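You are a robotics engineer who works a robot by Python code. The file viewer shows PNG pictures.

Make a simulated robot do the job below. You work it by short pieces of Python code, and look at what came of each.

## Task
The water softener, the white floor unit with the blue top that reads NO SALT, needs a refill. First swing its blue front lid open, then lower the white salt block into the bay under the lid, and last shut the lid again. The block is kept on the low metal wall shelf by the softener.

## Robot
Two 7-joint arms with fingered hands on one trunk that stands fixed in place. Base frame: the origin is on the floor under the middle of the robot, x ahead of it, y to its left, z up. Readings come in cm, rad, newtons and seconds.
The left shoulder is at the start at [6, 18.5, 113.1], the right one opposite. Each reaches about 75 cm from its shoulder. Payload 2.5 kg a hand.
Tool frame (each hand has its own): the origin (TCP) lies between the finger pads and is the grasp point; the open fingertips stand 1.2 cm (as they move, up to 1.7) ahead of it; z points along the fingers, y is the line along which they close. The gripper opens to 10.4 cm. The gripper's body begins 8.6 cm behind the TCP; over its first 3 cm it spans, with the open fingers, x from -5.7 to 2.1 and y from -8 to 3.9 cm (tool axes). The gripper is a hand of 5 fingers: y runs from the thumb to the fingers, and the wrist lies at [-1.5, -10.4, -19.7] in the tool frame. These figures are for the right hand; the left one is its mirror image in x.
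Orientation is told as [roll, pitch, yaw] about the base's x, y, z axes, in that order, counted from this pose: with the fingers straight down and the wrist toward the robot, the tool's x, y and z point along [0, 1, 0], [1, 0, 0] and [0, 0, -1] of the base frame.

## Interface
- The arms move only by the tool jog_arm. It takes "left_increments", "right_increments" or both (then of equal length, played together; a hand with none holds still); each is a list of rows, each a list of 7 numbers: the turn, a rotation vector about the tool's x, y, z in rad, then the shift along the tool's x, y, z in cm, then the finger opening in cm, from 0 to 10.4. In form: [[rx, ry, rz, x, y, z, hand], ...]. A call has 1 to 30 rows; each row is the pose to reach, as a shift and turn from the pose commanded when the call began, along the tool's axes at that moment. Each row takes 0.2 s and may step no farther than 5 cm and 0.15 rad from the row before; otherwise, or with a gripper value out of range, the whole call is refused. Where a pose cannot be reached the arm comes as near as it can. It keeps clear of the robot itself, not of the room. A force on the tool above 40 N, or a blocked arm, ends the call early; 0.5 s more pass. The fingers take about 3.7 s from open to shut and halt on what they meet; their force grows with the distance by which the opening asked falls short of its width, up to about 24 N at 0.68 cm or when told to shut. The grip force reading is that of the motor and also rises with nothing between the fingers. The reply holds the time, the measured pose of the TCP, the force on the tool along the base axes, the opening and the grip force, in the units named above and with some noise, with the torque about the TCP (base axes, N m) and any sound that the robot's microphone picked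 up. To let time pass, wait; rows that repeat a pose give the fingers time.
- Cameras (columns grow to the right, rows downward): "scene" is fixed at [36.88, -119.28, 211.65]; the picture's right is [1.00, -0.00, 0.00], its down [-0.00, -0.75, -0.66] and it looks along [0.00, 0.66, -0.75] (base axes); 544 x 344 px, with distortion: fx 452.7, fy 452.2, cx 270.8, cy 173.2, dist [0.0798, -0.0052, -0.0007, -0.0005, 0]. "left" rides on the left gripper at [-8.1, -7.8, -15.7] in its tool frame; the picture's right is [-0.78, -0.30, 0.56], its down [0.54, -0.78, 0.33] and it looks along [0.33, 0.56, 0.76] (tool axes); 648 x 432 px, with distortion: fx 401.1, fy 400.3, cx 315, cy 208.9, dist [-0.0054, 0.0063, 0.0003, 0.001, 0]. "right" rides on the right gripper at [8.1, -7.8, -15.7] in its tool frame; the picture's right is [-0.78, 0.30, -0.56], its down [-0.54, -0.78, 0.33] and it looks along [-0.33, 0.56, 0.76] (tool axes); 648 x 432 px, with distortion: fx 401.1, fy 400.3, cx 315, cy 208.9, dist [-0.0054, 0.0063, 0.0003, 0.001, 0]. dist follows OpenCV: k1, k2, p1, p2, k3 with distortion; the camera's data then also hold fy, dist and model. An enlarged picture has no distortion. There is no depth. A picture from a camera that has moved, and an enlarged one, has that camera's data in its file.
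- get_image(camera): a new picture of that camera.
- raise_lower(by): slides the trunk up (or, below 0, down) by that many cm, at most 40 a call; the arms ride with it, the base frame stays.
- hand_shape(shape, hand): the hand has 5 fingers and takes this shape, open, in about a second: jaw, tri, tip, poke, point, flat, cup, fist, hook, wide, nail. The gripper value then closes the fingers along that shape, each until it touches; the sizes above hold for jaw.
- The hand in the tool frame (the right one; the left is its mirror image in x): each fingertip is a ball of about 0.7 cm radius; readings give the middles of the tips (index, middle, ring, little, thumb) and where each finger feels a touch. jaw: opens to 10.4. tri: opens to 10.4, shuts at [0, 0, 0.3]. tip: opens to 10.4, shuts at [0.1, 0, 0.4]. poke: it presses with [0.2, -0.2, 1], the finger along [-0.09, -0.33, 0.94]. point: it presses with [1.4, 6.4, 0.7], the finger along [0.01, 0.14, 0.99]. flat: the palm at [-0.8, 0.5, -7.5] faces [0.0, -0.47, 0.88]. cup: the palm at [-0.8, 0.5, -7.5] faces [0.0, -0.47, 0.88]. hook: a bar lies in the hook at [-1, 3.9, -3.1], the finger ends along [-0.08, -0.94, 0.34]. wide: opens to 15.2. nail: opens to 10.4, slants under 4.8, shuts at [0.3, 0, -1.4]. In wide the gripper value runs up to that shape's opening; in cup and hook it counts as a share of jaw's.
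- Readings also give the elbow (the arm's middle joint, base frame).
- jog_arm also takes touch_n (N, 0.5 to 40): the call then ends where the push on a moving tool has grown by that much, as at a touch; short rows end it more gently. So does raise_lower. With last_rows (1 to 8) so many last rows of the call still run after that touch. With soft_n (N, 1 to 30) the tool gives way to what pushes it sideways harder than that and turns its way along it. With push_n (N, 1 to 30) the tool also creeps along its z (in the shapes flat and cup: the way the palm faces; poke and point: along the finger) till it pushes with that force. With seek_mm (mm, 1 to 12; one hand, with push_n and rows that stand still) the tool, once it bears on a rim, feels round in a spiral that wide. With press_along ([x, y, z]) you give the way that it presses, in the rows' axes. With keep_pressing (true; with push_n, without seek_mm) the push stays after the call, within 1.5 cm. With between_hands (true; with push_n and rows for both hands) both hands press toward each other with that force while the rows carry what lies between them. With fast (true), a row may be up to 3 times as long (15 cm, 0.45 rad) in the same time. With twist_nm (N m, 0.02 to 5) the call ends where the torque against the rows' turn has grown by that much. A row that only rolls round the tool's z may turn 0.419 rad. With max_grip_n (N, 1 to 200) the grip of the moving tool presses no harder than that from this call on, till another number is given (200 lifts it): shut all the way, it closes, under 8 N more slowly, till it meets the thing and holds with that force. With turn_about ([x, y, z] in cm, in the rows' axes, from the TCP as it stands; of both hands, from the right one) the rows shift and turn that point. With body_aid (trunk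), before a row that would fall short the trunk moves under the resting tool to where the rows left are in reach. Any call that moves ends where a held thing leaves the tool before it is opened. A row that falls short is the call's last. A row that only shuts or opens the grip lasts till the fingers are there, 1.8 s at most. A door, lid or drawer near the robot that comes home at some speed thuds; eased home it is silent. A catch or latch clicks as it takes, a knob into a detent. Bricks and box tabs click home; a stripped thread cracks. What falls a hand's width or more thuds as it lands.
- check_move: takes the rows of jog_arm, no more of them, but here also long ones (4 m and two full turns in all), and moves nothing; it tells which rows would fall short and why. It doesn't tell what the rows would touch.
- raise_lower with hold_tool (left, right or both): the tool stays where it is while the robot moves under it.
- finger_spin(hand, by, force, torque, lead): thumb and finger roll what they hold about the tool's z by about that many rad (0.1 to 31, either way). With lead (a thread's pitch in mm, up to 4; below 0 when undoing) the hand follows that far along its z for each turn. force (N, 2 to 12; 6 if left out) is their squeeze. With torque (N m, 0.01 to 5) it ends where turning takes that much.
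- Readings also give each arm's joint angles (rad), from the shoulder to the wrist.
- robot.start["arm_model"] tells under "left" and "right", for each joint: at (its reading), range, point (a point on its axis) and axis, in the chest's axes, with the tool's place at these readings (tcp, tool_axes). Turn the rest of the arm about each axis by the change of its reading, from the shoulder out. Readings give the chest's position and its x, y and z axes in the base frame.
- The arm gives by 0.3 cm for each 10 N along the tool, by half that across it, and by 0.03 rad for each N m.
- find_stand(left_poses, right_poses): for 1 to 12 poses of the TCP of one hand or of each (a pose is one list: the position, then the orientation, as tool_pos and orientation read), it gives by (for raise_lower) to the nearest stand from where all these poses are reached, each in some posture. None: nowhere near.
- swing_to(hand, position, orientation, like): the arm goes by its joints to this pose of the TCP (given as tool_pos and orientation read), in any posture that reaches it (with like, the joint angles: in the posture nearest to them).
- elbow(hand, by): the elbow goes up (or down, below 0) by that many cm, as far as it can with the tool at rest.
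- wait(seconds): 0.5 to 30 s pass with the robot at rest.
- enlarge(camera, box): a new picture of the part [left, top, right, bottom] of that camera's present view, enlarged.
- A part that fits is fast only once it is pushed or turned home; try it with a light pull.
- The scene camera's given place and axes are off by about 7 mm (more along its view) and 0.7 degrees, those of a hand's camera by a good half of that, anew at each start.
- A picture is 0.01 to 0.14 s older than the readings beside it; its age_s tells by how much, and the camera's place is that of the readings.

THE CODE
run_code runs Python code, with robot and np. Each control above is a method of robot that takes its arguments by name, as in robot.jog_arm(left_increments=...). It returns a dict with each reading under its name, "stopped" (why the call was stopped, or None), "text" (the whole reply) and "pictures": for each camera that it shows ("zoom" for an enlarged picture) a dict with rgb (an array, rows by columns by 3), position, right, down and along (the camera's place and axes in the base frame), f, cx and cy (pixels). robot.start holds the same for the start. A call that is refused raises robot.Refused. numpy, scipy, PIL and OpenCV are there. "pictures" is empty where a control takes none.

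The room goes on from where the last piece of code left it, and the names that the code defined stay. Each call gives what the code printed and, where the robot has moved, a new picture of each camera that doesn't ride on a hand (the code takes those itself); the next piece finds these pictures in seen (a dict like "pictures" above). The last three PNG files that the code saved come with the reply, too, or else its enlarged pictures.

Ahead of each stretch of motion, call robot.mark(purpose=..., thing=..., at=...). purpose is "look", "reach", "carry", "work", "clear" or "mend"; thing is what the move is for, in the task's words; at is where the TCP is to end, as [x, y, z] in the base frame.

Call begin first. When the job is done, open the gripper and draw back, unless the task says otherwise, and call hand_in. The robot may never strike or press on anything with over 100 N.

Request:
begin()

```text
The code runs in /workdir/runs/start0.
time_s: 0.0
left_tool_pos: [40.17, 25.84, 113.12]
left_orientation: [0.0, 0.002, -0.001]
left_ft_force: [0.2, 0.1, 0.1]
left_moment: [-0.01, 0.02, 0.01]
left_width: 10.37
left_gripper_force: 0.0
left_shape: jaw
left_fingertips: [[-0.61, 5.77, 0.26], [1.03, 5.88, 0.37], [2.87, 5.99, 0.02], [4.28, 5.83, -1.88], [-0.02, -5.96, 0.21]]
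left_joint angles: [0.016, 2.176, 0.433, 1.993, 1.923, -1.131, 0.658]
left_elbow: [7.63, 40.23, 129.04]
right_tool_pos: [50.41, -10.22, 118.45]
right_orientation: [-0.001, 0.002, -0.003]
right_ft_force: [0.5, 0.5, -0.6]
right_moment: [-0.01, 0.03, -0.02]
right_width: 10.38
right_gripper_force: 0.1
right_shape: jaw
right_fingertips: [[0.62, 5.8, 0.28], [-1.01, 5.82, 0.42], [-2.78, 5.95, -0.09], [-4.31, 5.71, -1.9], [0.0, -5.94, 0.27]]
right_joint angles: [2.178, 0.525, -1.511, 1.419, -1.611, 1.604, -2.251]
right_elbow: [25.79, -30.16, 126.64]
trunk travel left (down, up): [-68.6, 16.4]
chest position: [0.3, 0.0, 113.07]
chest axes: [[1.0, -0.0004, -0.0033], [0.0004, 1.0, -0.0008], [0.0033, 0.0008, 1.0]]
at 0 s; pictures: scene
```

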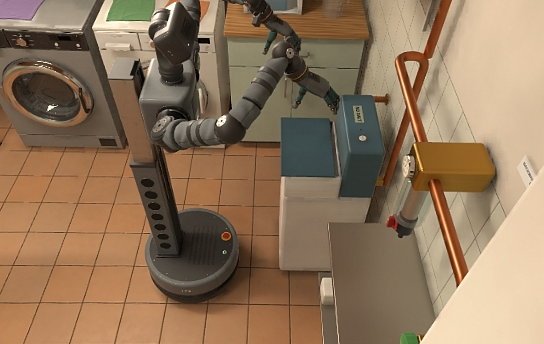

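```python
from PIL import Image
import json
print(robot.start.keys())
print(robot.start['text'])
print(robot.start['arm_model'])
def save(p,name,s=1):
    im=Image.fromarray(p['rgb'])
    if s!=1: im=im.resize((int(im.width*s),int(im.height*s)),Image.LANCZOS)
    im.save(name)
z=robot.enlarge(camera='scene',box=[240,60,460,344])
print(z.keys(), z['text'])
p=z['pictures']['zoom']; print({k:v for k,v in p.items() if k!='rgb'}, p['rgb'].shape)
save(p,'a.png')
L=robot.get_image(camera='left')['pictures']['left'];R=robot.get_image(camera='right')['pictures']['right']
save(L,'l.png');save(R,'r.png')
print({k:v for k,v in R.items() if k!='rgb'})
```

```text
dict_keys(['stopped', 'text', 'time_s', 'left_tool_pos', 'left_orientation', 'left_ft_force', 'left_moment', 'left_width', 'left_gripper_force', 'left_shape', 'left_fingertips', 'left_joint angles', 'left_elbow', 'right_tool_pos', 'right_orientation', 'right_ft_force', 'right_moment', 'right_width', 'right_gripper_force', 'right_shape', 'right_fingertips', 'right_joint angles', 'right_elbow', 'trunk travel left (down, up)', 'chest position', 'chest axes', 'pictures', 'arm_model'])
time_s: 0.0
left_tool_pos: [40.17, 25.84, 113.12]
left_orientation: [0.0, 0.002, -0.001]
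left_ft_force: [0.2, 0.1, 0.1]
left_moment: [-0.01, 0.02, 0.01]
left_width: 10.37
left_gripper_force: 0.0
left_shape: jaw
left_fingertips: [[-0.61, 5.77, 0.26], [1.03, 5.88, 0.37], [2.87, 5.99, 0.02], [4.28, 5.83, -1.88], [-0.02, -5.96, 0.21]]
left_joint angles: [0.016, 2.176, 0.433, 1.993, 1.923, -1.131, 0.658]
left_elbow: [7.63, 40.23, 129.04]
right_tool_pos: [50.41, -10.22, 118.45]
right_orientation: [-0.001, 0.002, -0.003]
right_ft_force: [0.5, 0.5, -0.6]
right_moment: [-0.01, 0.03, -0.02]
right_width: 10.38
right_gripper_force: 0.1
right_shape: jaw
right_fingertips: [[0.62, 5.8, 0.28], [-1.01, 5.82, 0.42], [-2.78, 5.95, -0.09], [-4.31, 5.71, -1.9], [0.0, -5.94, 0.27]]
right_joint angles: [2.178, 0.525, -1.511, 1.419, -1.611, 1.604, -2.251]
right_elbow: [25.79, -30.16, 126.64]
trunk travel left (down, up): [-68.6, 16.4]
chest position: [0.3, 0.0, 113.07]
chest axes: [[1.0, -0.0004, -0.0033], [0.0004, 1.0, -0.0008], [0.0033, 0.0008, 1.0]]
{'left': {'at': [0.01501, 2.1773, 0.43197, 1.99282, 1.92388, -1.13132, 0.65869], 'range': [[-1.15192, 2.96706], [-0.40143, 2.56563], [-2.56563, 2.56563], [0.03491, 2.51327], [-2.86234, 2.86234], [-2.00713, 2.00713], [-3.00197, 3.00197]], 'point': [[5.63, 12.39, 0.02], [5.63, 18.41, 0.03], [5.55, 25.06, 4.65], [7.16, 40.1, 16.16], [14.62, 36.88, 18.27], [28.96, 27.27, 19.91], [32.29, 27.27, 15.54]], 'axis': [[0.0, -1.0, -0.0008], [0.9998, 0.0, 0.0182], [0.0104, -0.8212, -0.5706], [0.4322, 0.5182, -0.738], [-0.8268, 0.5544, -0.095], [-0.4871, -0.7903, -0.3717], [-0.6062, -0.0005, 0.7953]], 'slides': [False, False, False, False, False, False, False], 'tcp': [39.51, 25.78, 0.24], 'tool_axes': [[0.0004, 1.0, 0.0009], [1.0, -0.0004, 0.0055], [0.0055, 0.0009, -1.0]]}, 'right': {'at': [2.17817, 0.52622, -1.51198, 1.41808, -1.61164, 1.60361,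 -2.25095], 'range': [[-1.15192, 2.96706], [-0.40143, 2.56563], [-2.56563, 2.56563], [0.03491, 2.51327], [-2.86234, 2.86234], [-2.00713, 2.00713], [-3.00197, 3.00197]], 'point': [[5.63, -12.57, 0.0], [5.63, -18.59, 0.0], [11.37, -22.66, 4.01], [25.52, -30.44, 14.05], [30.72, -25.36, 18.25], [39.05, -11.89, 25.32], [42.39, -11.89, 20.95]], 'axis': [[0.0, -1.0, -0.0008], [0.5733, 0.0007, -0.8193], [0.7085, -0.5027, 0.4954], [-0.5966, -0.0516, 0.8009], [0.4804, 0.7765, 0.4078], [-0.6181, 0.6296, -0.4708], [0.6062, 0.0004, -0.7953]], 'slides': [False, False, False, False, False, False, False], 'tcp': [49.6, -10.38, 5.66], 'tool_axes': [[0.0005, 1.0, 0.0009], [1.0, -0.0005, 0.0055], [0.0055, 0.0009, -1.0]]}}
dict_keys(['stopped', 'text', '1.23 times; it has an f, cx and cy of its own', 'pictures']) 1.23 times; it has an f, cx and cy of its own
{'position': array([  36.88, -119.28,  211.65]), 'right': array([ 1.    , -0.0012,  0.    ]), 'down': array([-0.0009, -0.7499, -0.6616]), 'along': array([ 0.0008,  0.6616, -0.7499]), 'f': 555.2, 'cx': 213.1, 'cy': 138.1, 'age_s': 0.084} (346, 544, 3)
{'position': array([ 42.61,  -2.08, 134.22]), 'right': array([ 0.2953, -0.7761,  0.5572]), 'down': array([-0.7773, -0.5344, -0.3322]), 'along': array([ 0.5556, -0.3349, -0.7611]), 'f': 401.1, 'cx': 315.0, 'cy': 208.9, 'fy': 400.3, 'dist': array([-0.0054,  0.0063,  0.0003,  0.001 ,  0.    ]), 'model': 'radial', 'age_s': 0.035}
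at 0 s; pictures: a.png, l.png, r.png
```

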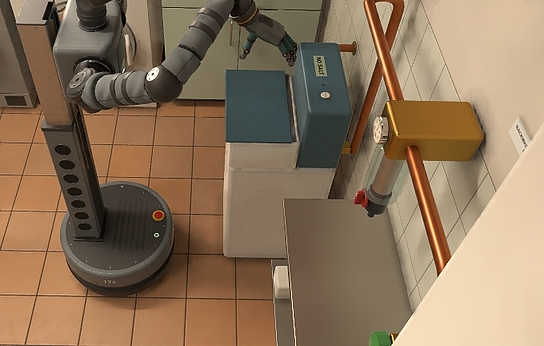

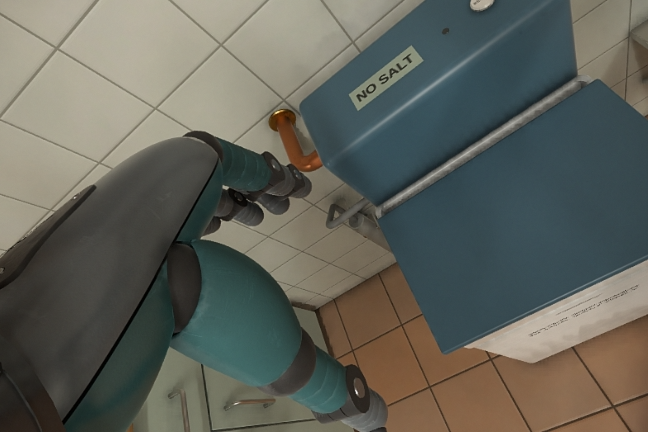

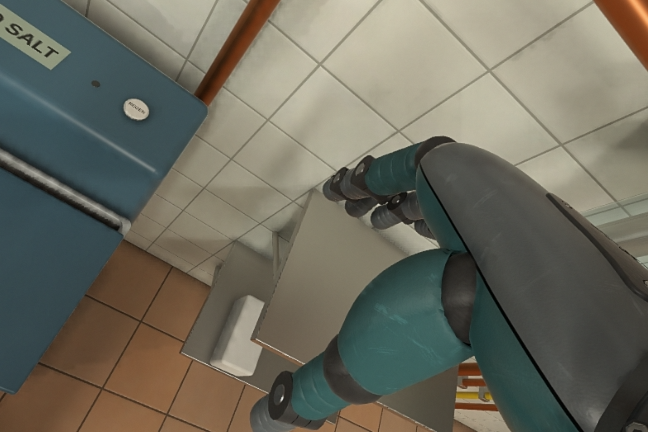

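```python
import cv2
S=robot.get_image(camera='scene')['pictures']['scene']
def zoom(cam,box,name=None):
    p=robot.enlarge(camera=cam,box=box)['pictures']['zoom']
    if name: save(p,name)
    return p
Z1=zoom('scene',[295,255,385,344]); save(Z1,'z1.png',2)
Z2=zoom('right',[160,230,330,400]); save(Z2,'z2.png',2)
Z3=zoom('scene',[265,85,400,210]); save(Z3,'z3.png',2)
for p in (Z1,Z2,Z3): print({k:v for k,v in p.items() if k!='rgb'}, p['rgb'].shape)
```

```text
{'position': array([  36.88, -119.28,  211.65]), 'right': array([ 1.    , -0.0012,  0.    ]), 'down': array([-0.0009, -0.7499, -0.6616]), 'along': array([ 0.0008,  0.6616, -0.7499]), 'f': 1779.8, 'cx': 1.8, 'cy': -319.8, 'age_s': 0.084} (346, 544, 3)
{'position': array([ 42.61,  -2.08, 134.22]), 'right': array([ 0.2953, -0.7761,  0.5572]), 'down': array([-0.7773, -0.5344, -0.3322]), 'along': array([ 0.5556, -0.3349, -0.7611]), 'f': 1025.5, 'cx': 503.5, 'cy': -54.1, 'age_s': 0.035} (436, 648, 3)
{'position': array([  36.88, -119.28,  211.65]), 'right': array([ 1.    , -0.0012,  0.    ]), 'down': array([-0.0009, -0.7499, -0.6616]), 'along': array([ 0.0008,  0.6616, -0.7499]), 'f': 1253.7, 'cx': 102.1, 'cy': 243.6, 'age_s': 0.084} (346, 544, 3)
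at 0 s; pictures: z1.png, z2.png, z3.png
```

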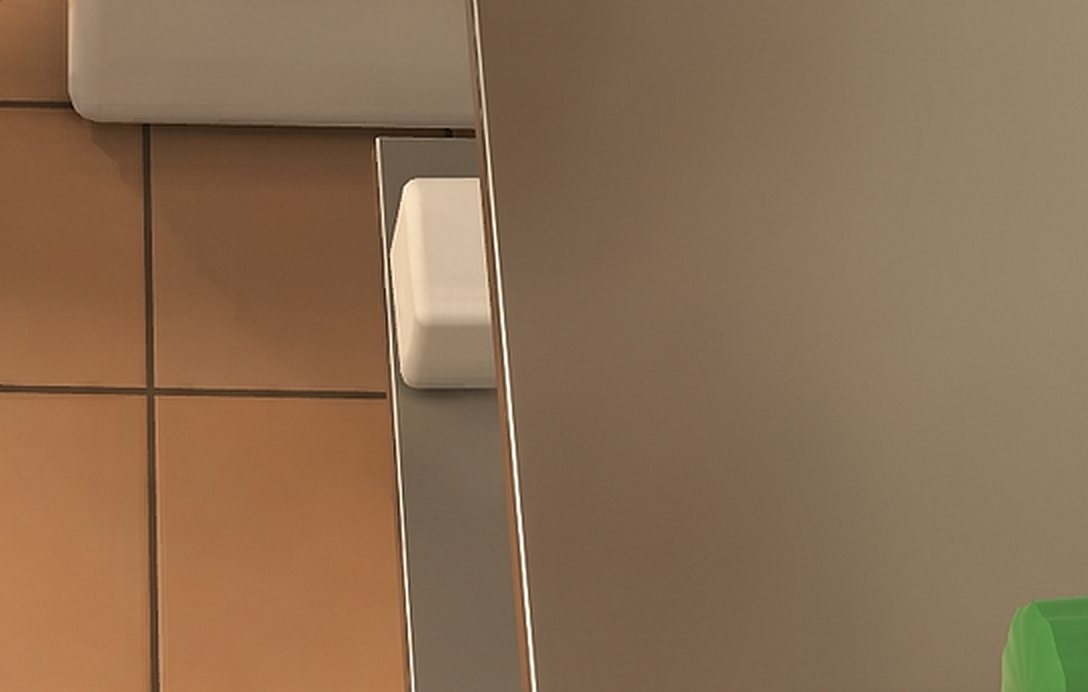

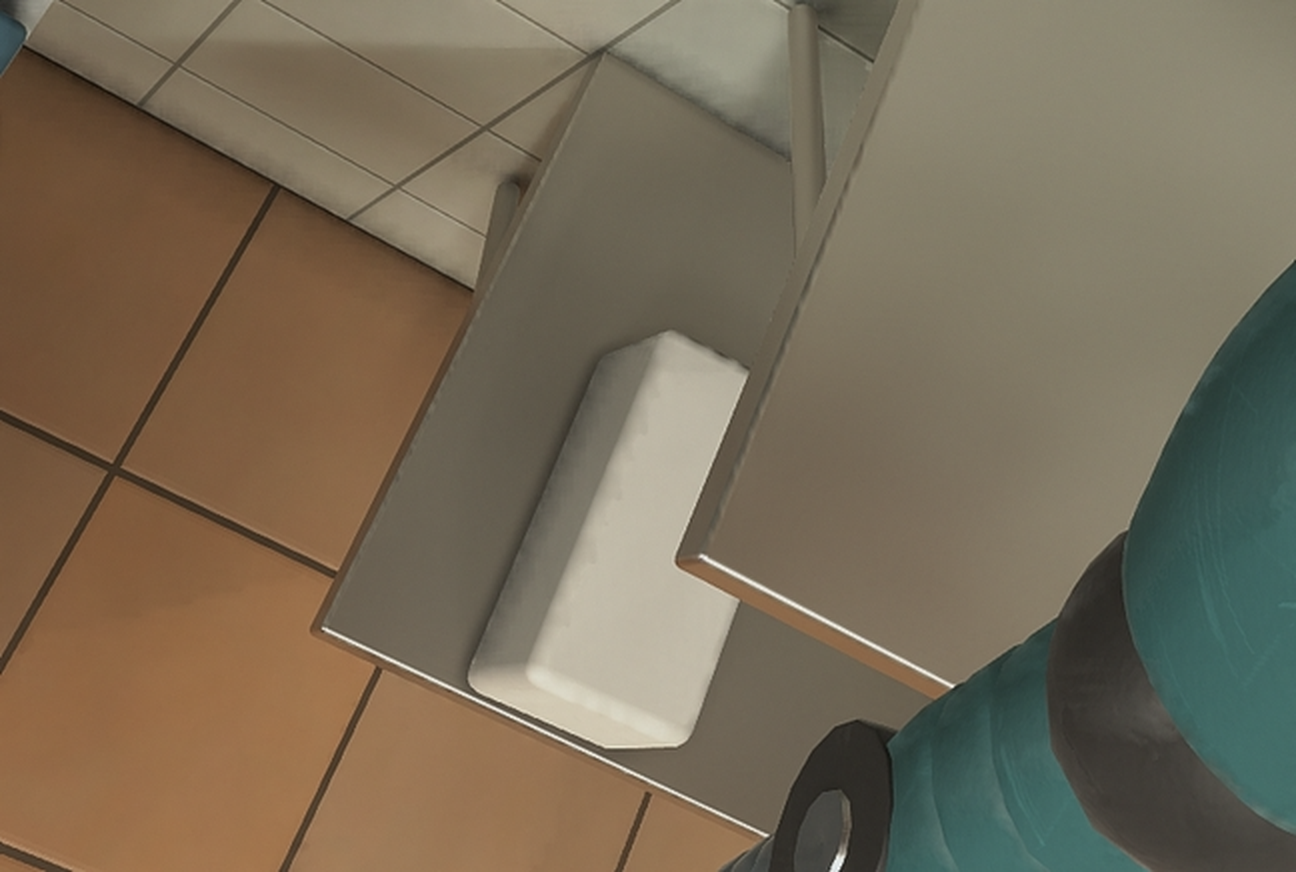

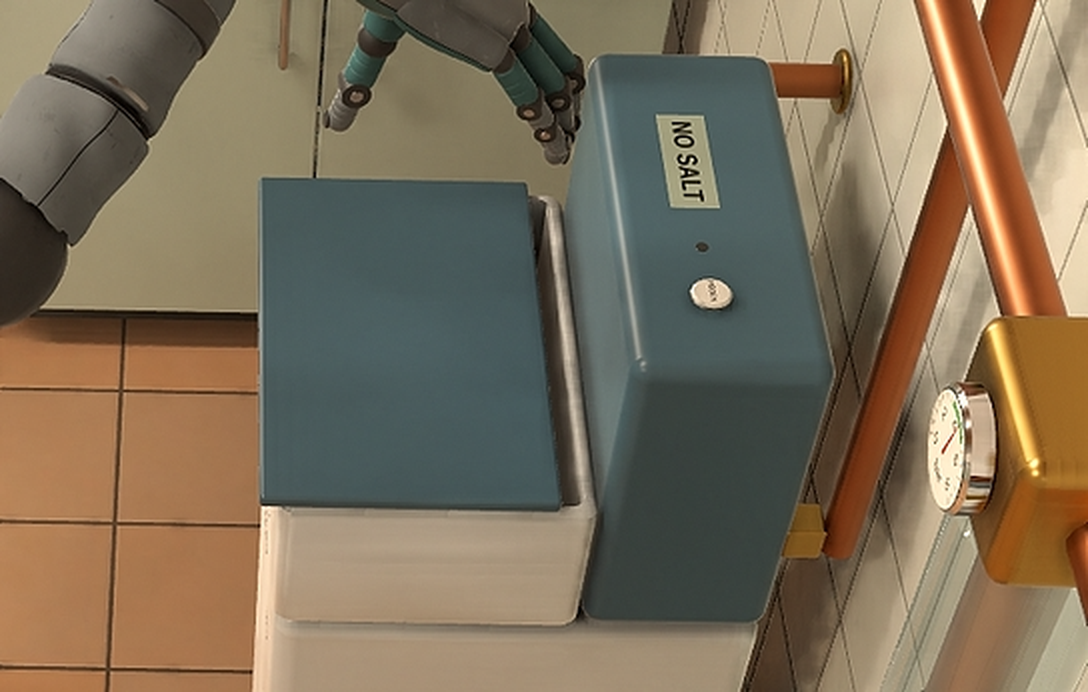

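```python
Z4=zoom('left',[400,240,648,400]); save(Z4,'z4.png',2)
Z5=zoom('left',[310,50,648,270]); save(Z5,'z5.png',2)
Z6=zoom('right',[0,130,260,410]); save(Z6,'z6.png',2)
for p in (Z4,Z5,Z6): print({k:v for k,v in p.items() if k!='rgb'}, p['rgb'].shape)
```

```text
{'position': array([ 32.47,  17.8 , 128.73]), 'right': array([-0.2974, -0.7764, -0.5557]), 'down': array([-0.7764,  0.5354, -0.3325]), 'along': array([ 0.5557,  0.3326, -0.762 ]), 'f': 1050.1, 'cx': -222.4, 'cy': -73.2, 'age_s': 0.034} (436, 648, 3)
{'position': array([ 32.47,  17.8 , 128.73]), 'right': array([-0.2974, -0.7764, -0.5557]), 'down': array([-0.7764,  0.5354, -0.3325]), 'along': array([ 0.5557,  0.3326, -0.762 ]), 'f': 770.2, 'cx': 9.6, 'cy': 312.3, 'age_s': 0.034} (436, 648, 3)
{'position': array([ 42.61,  -2.08, 134.22]), 'right': array([ 0.2953, -0.7761,  0.5572]), 'down': array([-0.7773, -0.5344, -0.3322]), 'along': array([ 0.5556, -0.3349, -0.7611]), 'f': 622.3, 'cx': 518.6, 'cy': 123.0, 'age_s': 0.035} (436, 648, 3)
at 0 s; pictures: z4.png, z5.png, z6.png
```

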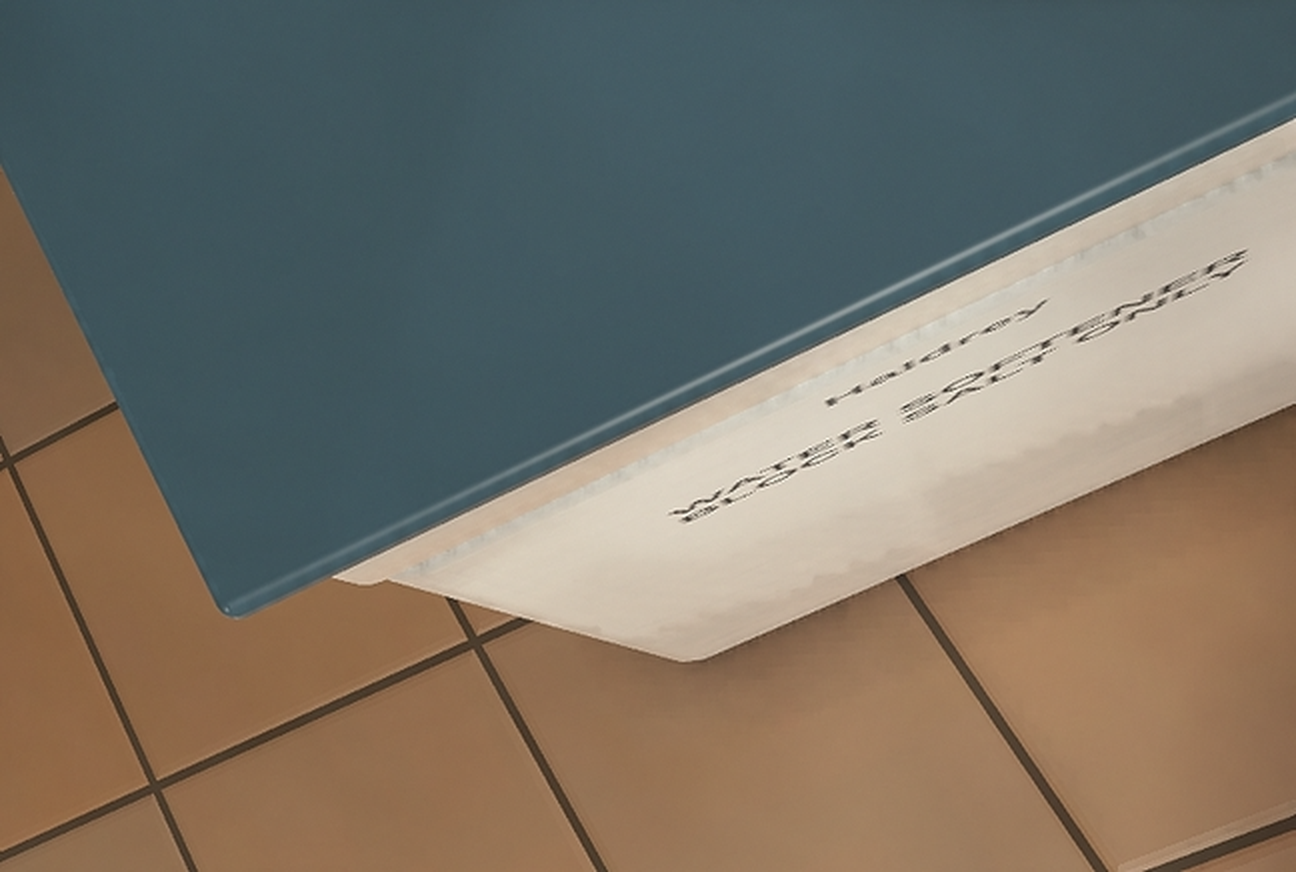

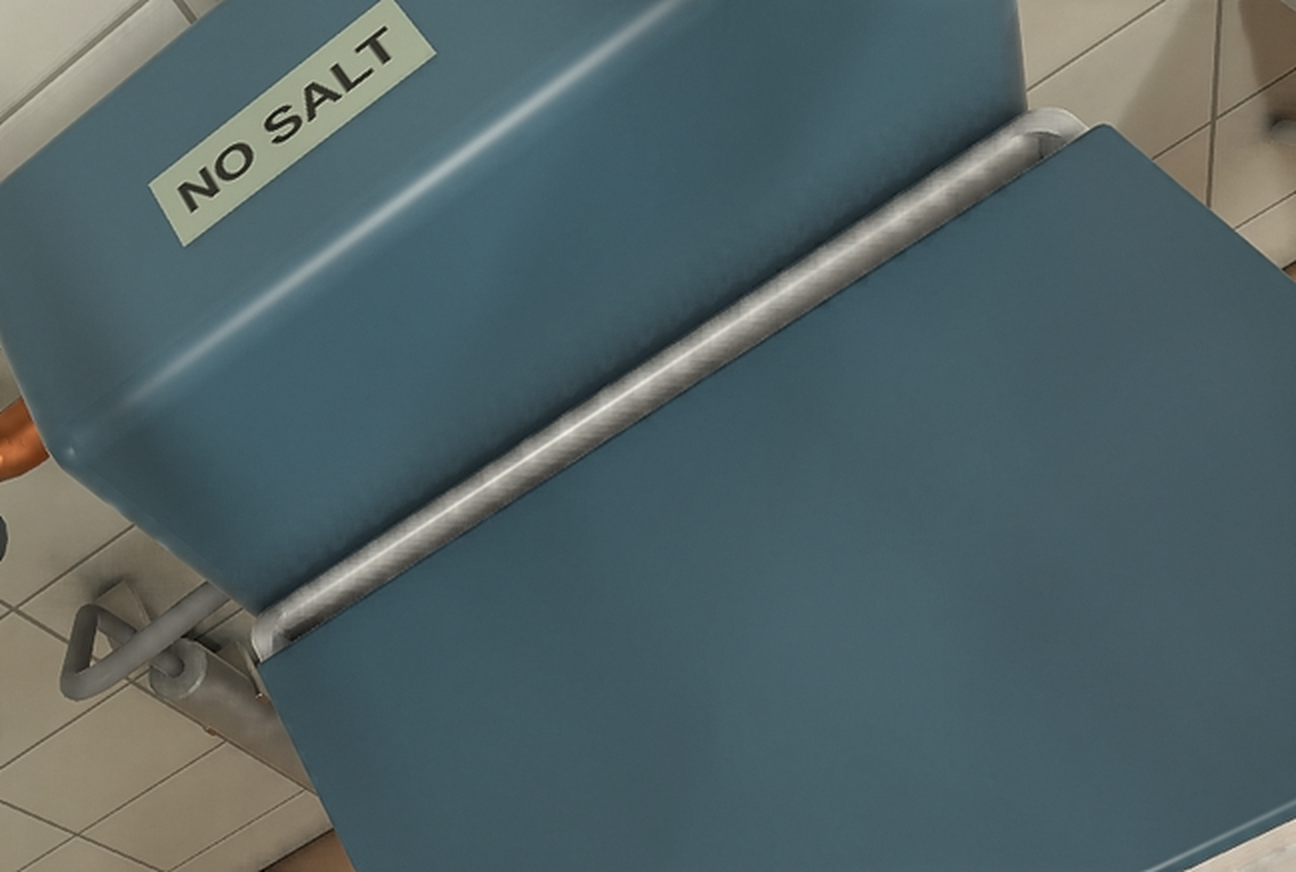

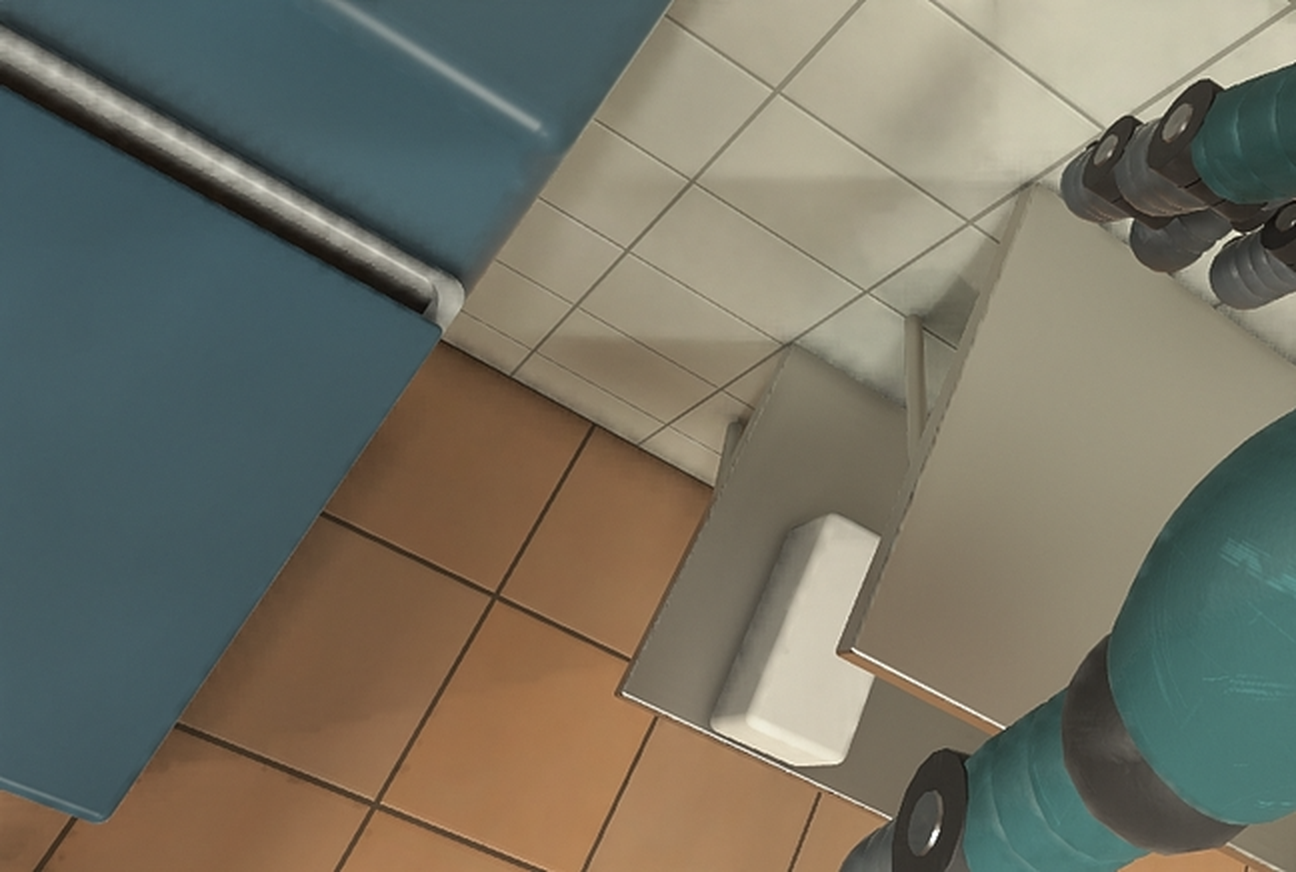

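```python
np.set_printoptions(precision=2,suppress=True,linewidth=160)
def ray(p,u,v,s=1):
    u=(u+0.5)/s-0.5; v=(v+0.5)/s-0.5
    if 'dist' in p and p.get('dist') is not None:
        K=np.array([[p['f'],0,p['cx']],[0,p.get('fy',p['f']),p['cy']],[0,0,1.]])
        x,y=cv2.undistortPoints(np.array([[[u,v]]],float),K,np.array(p['dist'],float))[0,0]
    else:
        x=(u-p['cx'])/p['f']; y=(v-p['cy'])/p['f']
    d=np.array(p['right'])*x+np.array(p['down'])*y+np.array(p['along'])
    return np.array(p['position'],float), d/np.linalg.norm(d)
def tri(*rs):
    A=np.zeros((3,3));b=np.zeros(3)
    for o,d in rs:
        M=np.eye(3)-np.outer(d,d);A+=M;b+=M@o
    x=np.linalg.solve(A,b)
    return x,[round(float(np.linalg.norm(np.cross(x-o,d))),2) for o,d in rs]
def onp(r,ax,val):
    o,d=r; return o+d*(val-o[ax])/d[ax]
def proj(p,X,s=1):
    X=np.array(X,float)-p['position']; x=X@p['right']/(X@p['along']); y=X@p['down']/(X@p['along'])
    if p.get('dist') is not None:
        k1,k2,p1,p2,k3=p['dist']; r2=x*x+y*y; f=1+k1*r2+k2*r2*r2
        x,y=x*f+2*p1*x*y+p2*(r2+2*x*x), y*f+p1*(r2+2*y*y)+2*p2*x*y
    return np.array([(x*p['f']+p['cx']+.5)*s-.5,(y*p.get('fy',p['f'])+p['cy']+.5)*s-.5])
print('lid FL',tri(ray(Z3,260,179,2),ray(Z4,226,610,2)))
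print('lid FR',tri(ray(Z3,262,500,2),ray(Z6,102,818,2)))
print('lid BL',tri(ray(Z3,526,184,2),ray(Z5,257,664,2)))
print('lid BR',tri(ray(Z3,559,503,2),ray(Z5,1108,123,2),ray(Z6,442,328,2)))
print('lid BR hand',tri(ray(Z5,1108,123,2),ray(Z6,442,328,2)))
print('label',tri(ray(Z3,656,114,2),ray(Z5,185,246,2)), tri(ray(Z3,671,208,2),ray(Z5,436,53,2),ray(R,52,70)))
print('button',tri(ray(Z3,711,292,2),ray(R,136,108),ray(L,482,1)))
print('head FR top',tri(ray(Z3,640,366,2),ray(Z6,543,130,2)))
print('low shelf corner',tri(ray(Z1,378,140,2),ray(Z2,322,628,2)))
print('block top FL',tri(ray(Z1,410,181,2),ray(Z2,530,672,2)))
print('block top FR',tri(ray(Z1,420,322,2),ray(Z2,688,742,2)))
print('block bot FL',tri(ray(Z1,391,255,2),ray(Z2,470,685,2)))
print('upper corner',tri(ray(S,329,223),ray(Z2,695,558,2)))
print('upper corner back',tri(ray(S,414,224),ray(Z6,1032,185,2)))
print('floor tile', onp(ray(Z6,497,596,2),2,0), onp(ray(Z6,377,804,2),2,0), onp(ray(Z1,150,391,2),2,0), onp(ray(Z4,155,788,2),2,0),onp(ray(Z4,475,642,2),2,0))
print('wall', onp(ray(Z6,594,425,2),2,0))
print('body front', onp(ray(Z4,690,662,2),2,0), onp(ray(Z1,72,122,2),2,0))
```

```text
lid FL (array([41.29, 31.05, 78.3 ]), [0.18, 0.18])
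lid FR (array([41.36, -1.93, 77.29]), [0.26, 0.26])
lid BL (array([62.52, 31.68, 76.95]), [0.36, 0.36])
lid BR (array([62.38, -1.79, 76.68]), [0.1, 0.18, 0.25])
lid BR hand (array([62.87, -2.  , 75.64]), [0.02, 0.02])
label (array([70.19, 24.15, 90.33]), [0.49, 0.49]) (array([70.17, 13.99, 90.2 ]), [0.43, 0.29, 0.32])
button (array([71.81,  5.14, 90.53]), [0.36, 0.27, 0.32])
head FR top (array([66.43, -0.97, 89.93]), [0.03, 0.03])
low shelf corner (array([ 57.41, -25.1 ,  42.37]), [0.54, 0.54])
block top FL (array([ 57.93, -31.67,  50.03]), [0.51, 0.51])
block top FR (array([ 57.97, -39.28,  50.01]), [0.65, 0.65])
block bot FL (array([ 57.67, -31.95,  42.73]), [0.64, 0.64])
upper corner (array([ 57.86, -25.12,  77.88]), [0.0, 0.0])
upper corner back (array([ 87.94, -25.26,  77.38]), [0.2, 0.2])
floor tile [ 68.2  -20.17   0.  ] [ 48.25 -20.15   0.  ] [ 46.22 -19.33   0.  ] [47.6  59.87  0.  ] [47.76 39.86  0.  ]
wall [ 87.76 -20.05   0.  ]
body front [42.9 30.7  0. ] [41.55 -0.26  0.  ]
at 0 s; pictures: none, as the robot has not moved
```

```python
from scipy.spatial.transform import Rotation as Rot
from scipy.optimize import least_squares
from scipy.ndimage import map_coordinates
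def gridobs(p,xs,ys,w=6):
    im=p['rgb'].astype(float); g=im.mean(2); H,W=g.shape; out=[]
    for ax,vals,other in ((0,xs,np.arange(-60,80,2.0)+1),(1,ys,np.arange(-110,86,2.0)+1)):
        for v in vals:
            for o in other:
                oo=(o-(0 if ax==0 else 8))%20
                if oo<3.5 or oo>16.5: continue
                X=np.array([v,o,0.] if ax==0 else [o,v,0.]); 
                if (X-p['position'])@p['along']<20: continue
                X2=X.copy();X2[1-ax]+=1
                a=proj(p,X);t=proj(p,X2)-a;t/=np.linalg.norm(t);n=np.array([-t[1],t[0]])
                if not(w+3<a[0]<W-w-3 and w+3<a[1]<H-w-3): continue
                s=np.arange(-w-2,w+2.01,.25);P=a+s[:,None]*n
                c=np.stack([map_coordinates(im[...,k],[P[:,1],P[:,0]],order=1) for k in range(3)],1)
                pr=c.mean(1);m=np.median(pr);i=pr.argmin()
                far=np.abs(s-s[i])>2.5
                ok=(c[far,0]>1.25*c[far,1]).all() and (c[far,1]>1.2*c[far,2]).all() and pr[far].std()<0.06*m and pr[i]<0.8*m and abs(s[i])<w
                if not ok: continue
                wt=np.clip(m*0.95-pr,0,None)*(~far); s0=(wt*s).sum()/wt.sum()
                out.append((ax,v,*(a+s0*n)))
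    return out
xs=np.arange(-112,69,20);ys=np.arange(-60,81,20)
G={k:gridobs(p,xs,ys) for k,p in dict(S=S,L=L,R=R).items()}
print({k:len(v) for k,v in G.items()})
def corr(p,c):
    q=dict(p); B=np.array([p['right'],p['down'],p['along']]).T
    q['position']=p['position']+B@c[:3]; B2=B@Rot.from_rotvec(c[3:]).as_matrix()
    q['right'],q['down'],q['along']=B2.T; return q
M={'lidFL':[('S',Z3,260,179,2),('L',Z4,226,610,2)],
'lidFR':[('S',Z3,262,500,2),('R',Z6,102,820,2)],
'lidBL':[('S',Z3,526,184,2),('L',Z5,257,664,2)],
'lidBR':[('S',Z3,559,503,2),('L',Z5,1108,123,2),('R',Z6,442,328,2)],
'lab1':[('S',Z3,656,114,2),('L',Z5,185,246,2)],
'lab2':[('S',Z3,671,208,2),('L',Z5,436,53,2),('R',R,52,70,1)],
'lab3':[('S',Z3,704,115,2),('L',Z5,148,184,2)],
'lab4':[('S',Z3,721,208,2),('L',L,412,45,1),('R',R,71,51,1)],
'btn':[('S',Z3,711,292,2),('R',R,136,108,1)],
'low':[('S',Z1,378,140,2),('R',Z2,320,627,2)],
'up':[('S',S,329,223,1),('R',Z2,695,558,2)],
'upb':[('S',S,414,224,1),('R',Z6,1032,185,2)]}
idx=dict(S=0,L=6,R=12)
names=list(M)
X0=np.array([tri(*[ray(p,u,v,s) for k,p,u,v,s in M[n]])[0] for n in names])
PP=dict(S=S,L=L,R=R)
def camdirs(p,uv):
    B=np.array([p['right'],p['down'],p['along']]); return np.array([B@ray(p,u,v)[1] for u,v in uv])
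GD={k:(np.array([g[0] for g in G[k]]),np.array([g[1] for g in G[k]]),camdirs(PP[k],[g[2:] for g in G[k]])) for k in G}
def res(x):
    r=[]
    for k,i in idx.items():
        f=1 if k=='S' else .55
        r+=list(x[i:i+3]/(np.array([.5,.5,.8])*f))+list(x[i+3:i+6]/(0.008*f))
        q=corr(PP[k],x[i:i+6]);ax,v,d=GD[k]
        D=d@np.array([q['right'],q['down'],q['along']]);P=q['position']+D*(-q['position'][2]/D[:,2:3])
        r+=list((P[np.arange(len(ax)),ax]-v-x[18+ax])/0.3)
    for j,n in enumerate(names):
        X=x[20+3*j:23+3*j]
        for k,p,u,v,s in M[n]:
            q=corr(p,x[idx[k]:idx[k]+6]); r+=list((proj(q,X,s)-[u,v])/(p['f']*s)/0.0015)
    XX=x[20:].reshape(-1,3)
    r+=list((XX[1:4,2]-XX[0,2])/0.15)+list((XX[5:8,2]-XX[4,2])/0.1)+[(XX[0,0]-XX[1,0])/.2,(XX[2,0]-XX[3,0])/.2,(XX[0,1]-XX[2,1])/.2,(XX[1,1]-XX[3,1])/.2,(XX[10,2]-XX[11,2])/.2]
    return np.array(r)
sol=least_squares(res,np.r_[np.zeros(20),X0.ravel()],loss='soft_l1')
x=sol.x;C={k:x[i:i+6] for k,i in idx.items()}
for k in C: print(k,C[k][:3],np.degrees(C[k][3:]))
print(x[18:20],np.sqrt((sol.fun**2).mean()))
for j,n in enumerate(names): print(n,x[20+3*j:23+3*j])
Z7=zoom('scene',[270,160,360,215]); save(Z7,'z7.png',2)
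Z8=zoom('right',[240,180,340,300]); save(Z8,'z8.png',2)
```

```text
{'S': 173, 'L': 52, 'R': 50}
S [-0.25  0.22  1.44] [-0.37  0.2  -1.15]
L [ 0.01 -0.02 -0.1 ] [0.13 0.14 0.07]
R [ 0.03 -0.08  0.03] [-0.14  0.03 -0.28]
[-0.22 -0.44] 0.42804231190102915
lidFL [41.51 31.48 75.9 ]
lidFR [41.43 -2.2  75.88]
lidBL [62.72 31.53 75.92]
lidBR [62.66 -2.19 75.91]
lab1 [70.16 23.76 89.77]
lab2 [70.23 13.72 89.73]
lab3 [73.67 23.82 89.77]
lab4 [73.66 13.78 89.79]
btn [71.84  4.79 90.32]
low [ 57.97 -25.57  41.43]
up [ 58.04 -25.59  77.23]
upb [ 87.83 -25.43  77.24]
at 0 s; pictures: z7.png, z8.png
```

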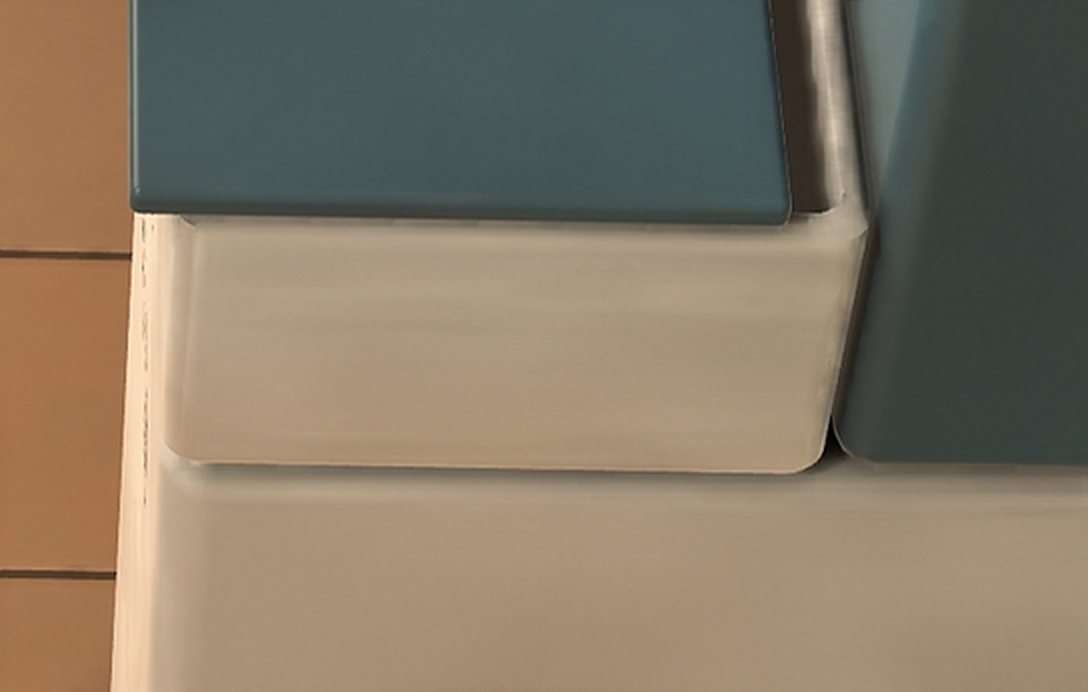

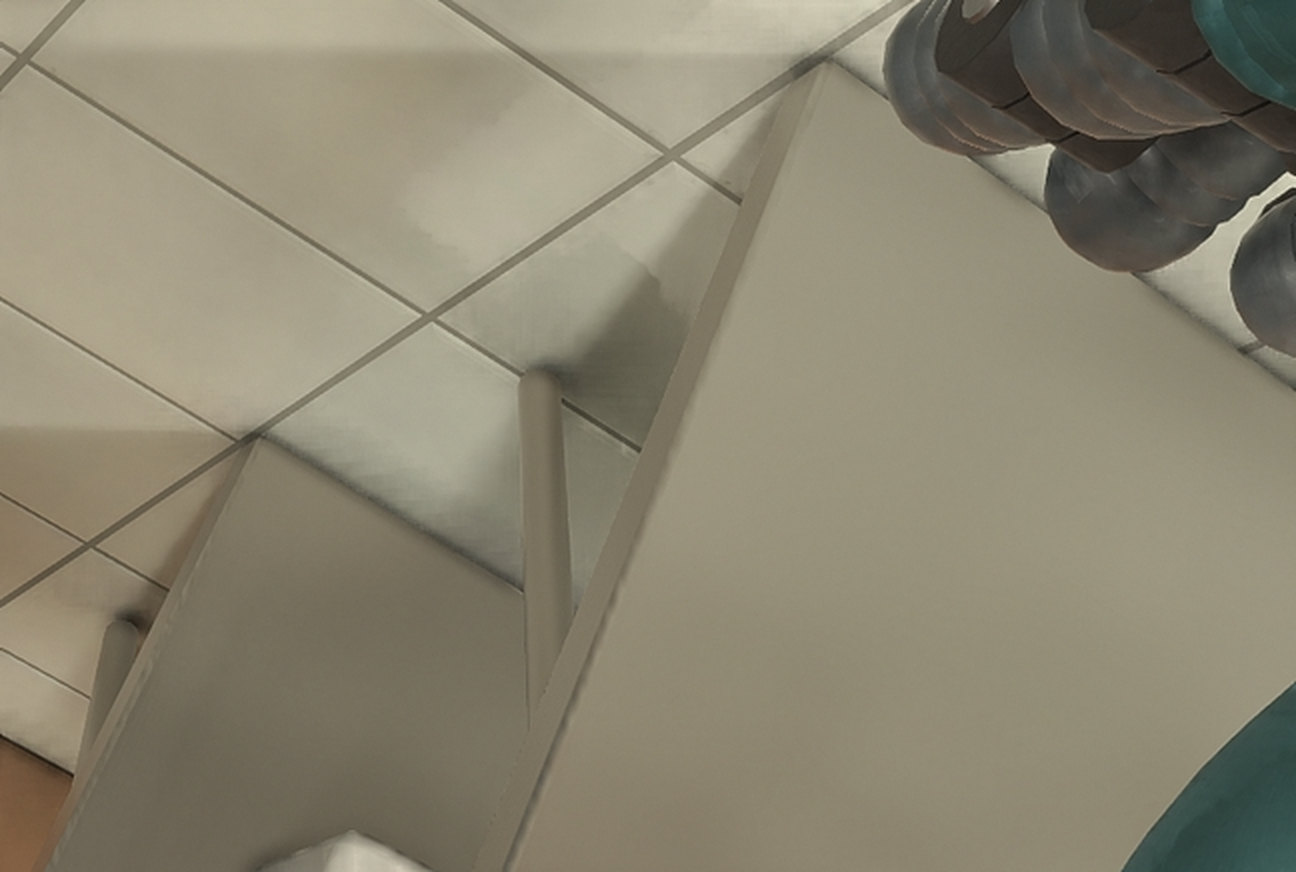

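```python
cS=lambda p:corr(p,C['S']); cL=lambda p:corr(p,C['L']); cR=lambda p:corr(p,C['R'])
z7=cS(Z7)
print('lid front top/bot',onp(ray(z7,131,190,2),1,-2.3),onp(ray(z7,133,211,2),1,-2.3))
print('lid back top/bot',onp(ray(z7,791,205,2),1,-2.3),onp(ray(z7,788,224,2),1,-2.3))
for yy in (-1.8,-2.3):
  print('box front top/bot',onp(ray(z7,170,216,2),1,yy),onp(ray(z7,163,460,2),1,yy))
  print('box back top/bot',onp(ray(z7,868,228,2),1,yy),onp(ray(z7,822,474,2),1,yy))
z4=cL(Z4)
print('L: box bottom', onp(ray(z4,375,584,2),0,43.0), 'body floor',onp(ray(z4,690,663,2),2,0),onp(ray(z4,1290,406,2),2,0))
z1=cS(Z1);z2=cR(Z2);z8=cR(Z8)
print('low back',onp(ray(z8,260,436,2),0,87.8),'brace',onp(ray(z8,540,385,2),0,87.8))
yb=onp(ray(z8,540,385,2),0,87.8)[1]
print(onp(ray(z8,549,680,2),1,yb), 'upper bottom',onp(ray(z8,792,82,2),0,87.8),onp(ray(z8,825,60,2),0,87.8))
print('block top FL',tri(ray(z1,410,181,2),ray(z2,530,672,2)))
print('block top FR',tri(ray(z1,420,322,2),ray(z2,688,742,2)))
print('block bot FL',tri(ray(z1,391,255,2),ray(z2,470,685,2)))
for zz in (41.3,):
  print('bot', onp(ray(z2,467,690,2),2,zz),onp(ray(z2,598,355,2),2,zz),onp(ray(z2,605,750,2),2,zz),onp(ray(z1,400,388,2),2,zz),onp(ray(z1,495,388,2),2,zz))
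for zz in (48.5,49.3):
  print('top', onp(ray(z2,528,675,2),2,zz),onp(ray(z2,668,328,2),2,zz),onp(ray(z2,688,747,2),2,zz),onp(ray(z2,738,602,2),2,zz),onp(ray(z1,405,177,2),2,zz))
AM=robot.start['arm_model']
R0=np.array([[0,1,0],[1,0,0],[0,0,-1.]]).T
def o2R(o): return Rot.from_euler('xyz',o).as_matrix()@R0
def R2o(Rm): return Rot.from_matrix(Rm@R0.T).as_euler('xyz')
def fk(h,q,cz=113.07):
    m=AM[h];Rm=np.eye(3);t=np.zeros(3);pts=[]
    for i in range(7):
        a=np.array(m['axis'][i]);p=np.array(m['point'][i]);pts.append(Rm@p+t)
        Ri=Rot.from_rotvec(a/np.linalg.norm(a)*(q[i]-m['at'][i])).as_matrix()
        t=t+Rm@(p-Ri@p);Rm=Rm@Ri
    c=np.array([0.3,0,cz])
    return Rm@np.array(m['tcp'])+t+c,Rm@np.array(m['tool_axes']).T,np.array(pts)+c
def ik(h,P,Rm,q0,cz,w=0.3,wm=0.0):
    lo,hi=np.array(AM[h]['range']).T; mid=(lo+hi)/2
    def f(q):
        p,r,_=fk(h,q,cz); return np.r_[p-P,30*Rot.from_matrix(r@Rm.T).as_rotvec(),w*(q-q0),wm*((q-mid)/(hi-lo)*2)**3]
    s=least_squares(f,np.clip(q0,lo+.03,hi-.03),bounds=(lo+.02,hi-.02)); return s.x,np.linalg.norm(s.fun[:6])
print(fk('left',robot.start['left_joint angles']))
```

```text
lid front top/bot [41.34 -2.3  76.25] [41.44 -2.3  75.21]
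lid back top/bot [62.71 -2.3  76.13] [62.73 -2.3  75.19]
box front top/bot [42.67 -1.8  74.42] [42.92 -1.8  61.51]
box back top/bot [65.47 -1.8  74.48] [65.64 -1.8  61.42]
box front top/bot [42.65 -2.3  75.  ] [42.89 -2.3  62.15]
box back top/bot [65.35 -2.3  75.06] [65.51 -2.3  62.06]
L: box bottom [43.   30.97 60.92] body floor [42.86 30.41  0.  ] [42.82  0.95  0.  ]
low back [ 87.8  -25.58  41.29] brace [ 87.8  -29.64  55.18]
[ 74.28 -29.64  65.59] upper bottom [ 87.8  -25.45  76.01] [ 87.8  -25.44  77.59]
block top FL (array([ 58.49, -32.2 ,  49.4 ]), [0.02, 0.02])
block top FR (array([ 58.58, -39.83,  49.54]), [0.07, 0.07])
block bot FL (array([ 58.28, -32.5 ,  42.08]), [0.02, 0.02])
bot [ 58.2  -32.73  41.3 ] [ 73.99 -31.85  41.3 ] [ 58.39 -39.83  41.3 ] [ 58.38 -39.41  41.3 ] [ 63.18 -39.32  41.3 ]
top [ 58.5  -32.49  48.5 ] [ 74.2  -32.03  48.5 ] [ 58.67 -40.37  48.5 ] [ 64.91 -40.13  48.5 ] [ 58.4  -31.49  48.5 ]
top [ 58.35 -32.21  49.3 ] [ 73.9  -31.75  49.3 ] [ 58.52 -40.02  49.3 ] [ 64.7  -39.77  49.3 ] [ 58.29 -31.92  49.3 ]
(array([ 39.82,  25.77, 113.36]), array([[ 0.  ,  1.  ,  0.01],
       [ 1.  , -0.  ,  0.  ],
       [ 0.  ,  0.01, -1.  ]]), array([[  5.93,  12.39, 113.09],
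       [  5.93,  18.41, 113.1 ],
       [  5.85,  25.07, 117.71],
       [  7.44,  40.12, 129.2 ],
       [ 14.9 ,  36.9 , 131.33],
       [ 29.23,  27.28, 133.01],
       [ 32.57,  27.27, 128.65]]))
at 0 s; pictures: none, as the robot has not moved
```

```python
Z9=zoom('scene',[270,55,360,120]); z9=cS(Z9)
from PIL import ImageDraw
im=Image.fromarray(Z9['rgb']).resize((1088,692),Image.LANCZOS);d=ImageDraw.Draw(im)
st=robot.start
Rr=o2R(st['right_orientation']);Pr=np.array(st['right_tool_pos'])
for t in st['right_fingertips']:
    u,v=proj(z9,Pr+Rr@np.array(t),2); d.ellipse([u-3,v-3,u+3,v+3],outline='red')
im.save('z9.png')
Z10=zoom('left',[130,110,450,432]); save(Z10,'z10.png',2)
```

```text
at 0 s; pictures: z9.png, z10.png
```

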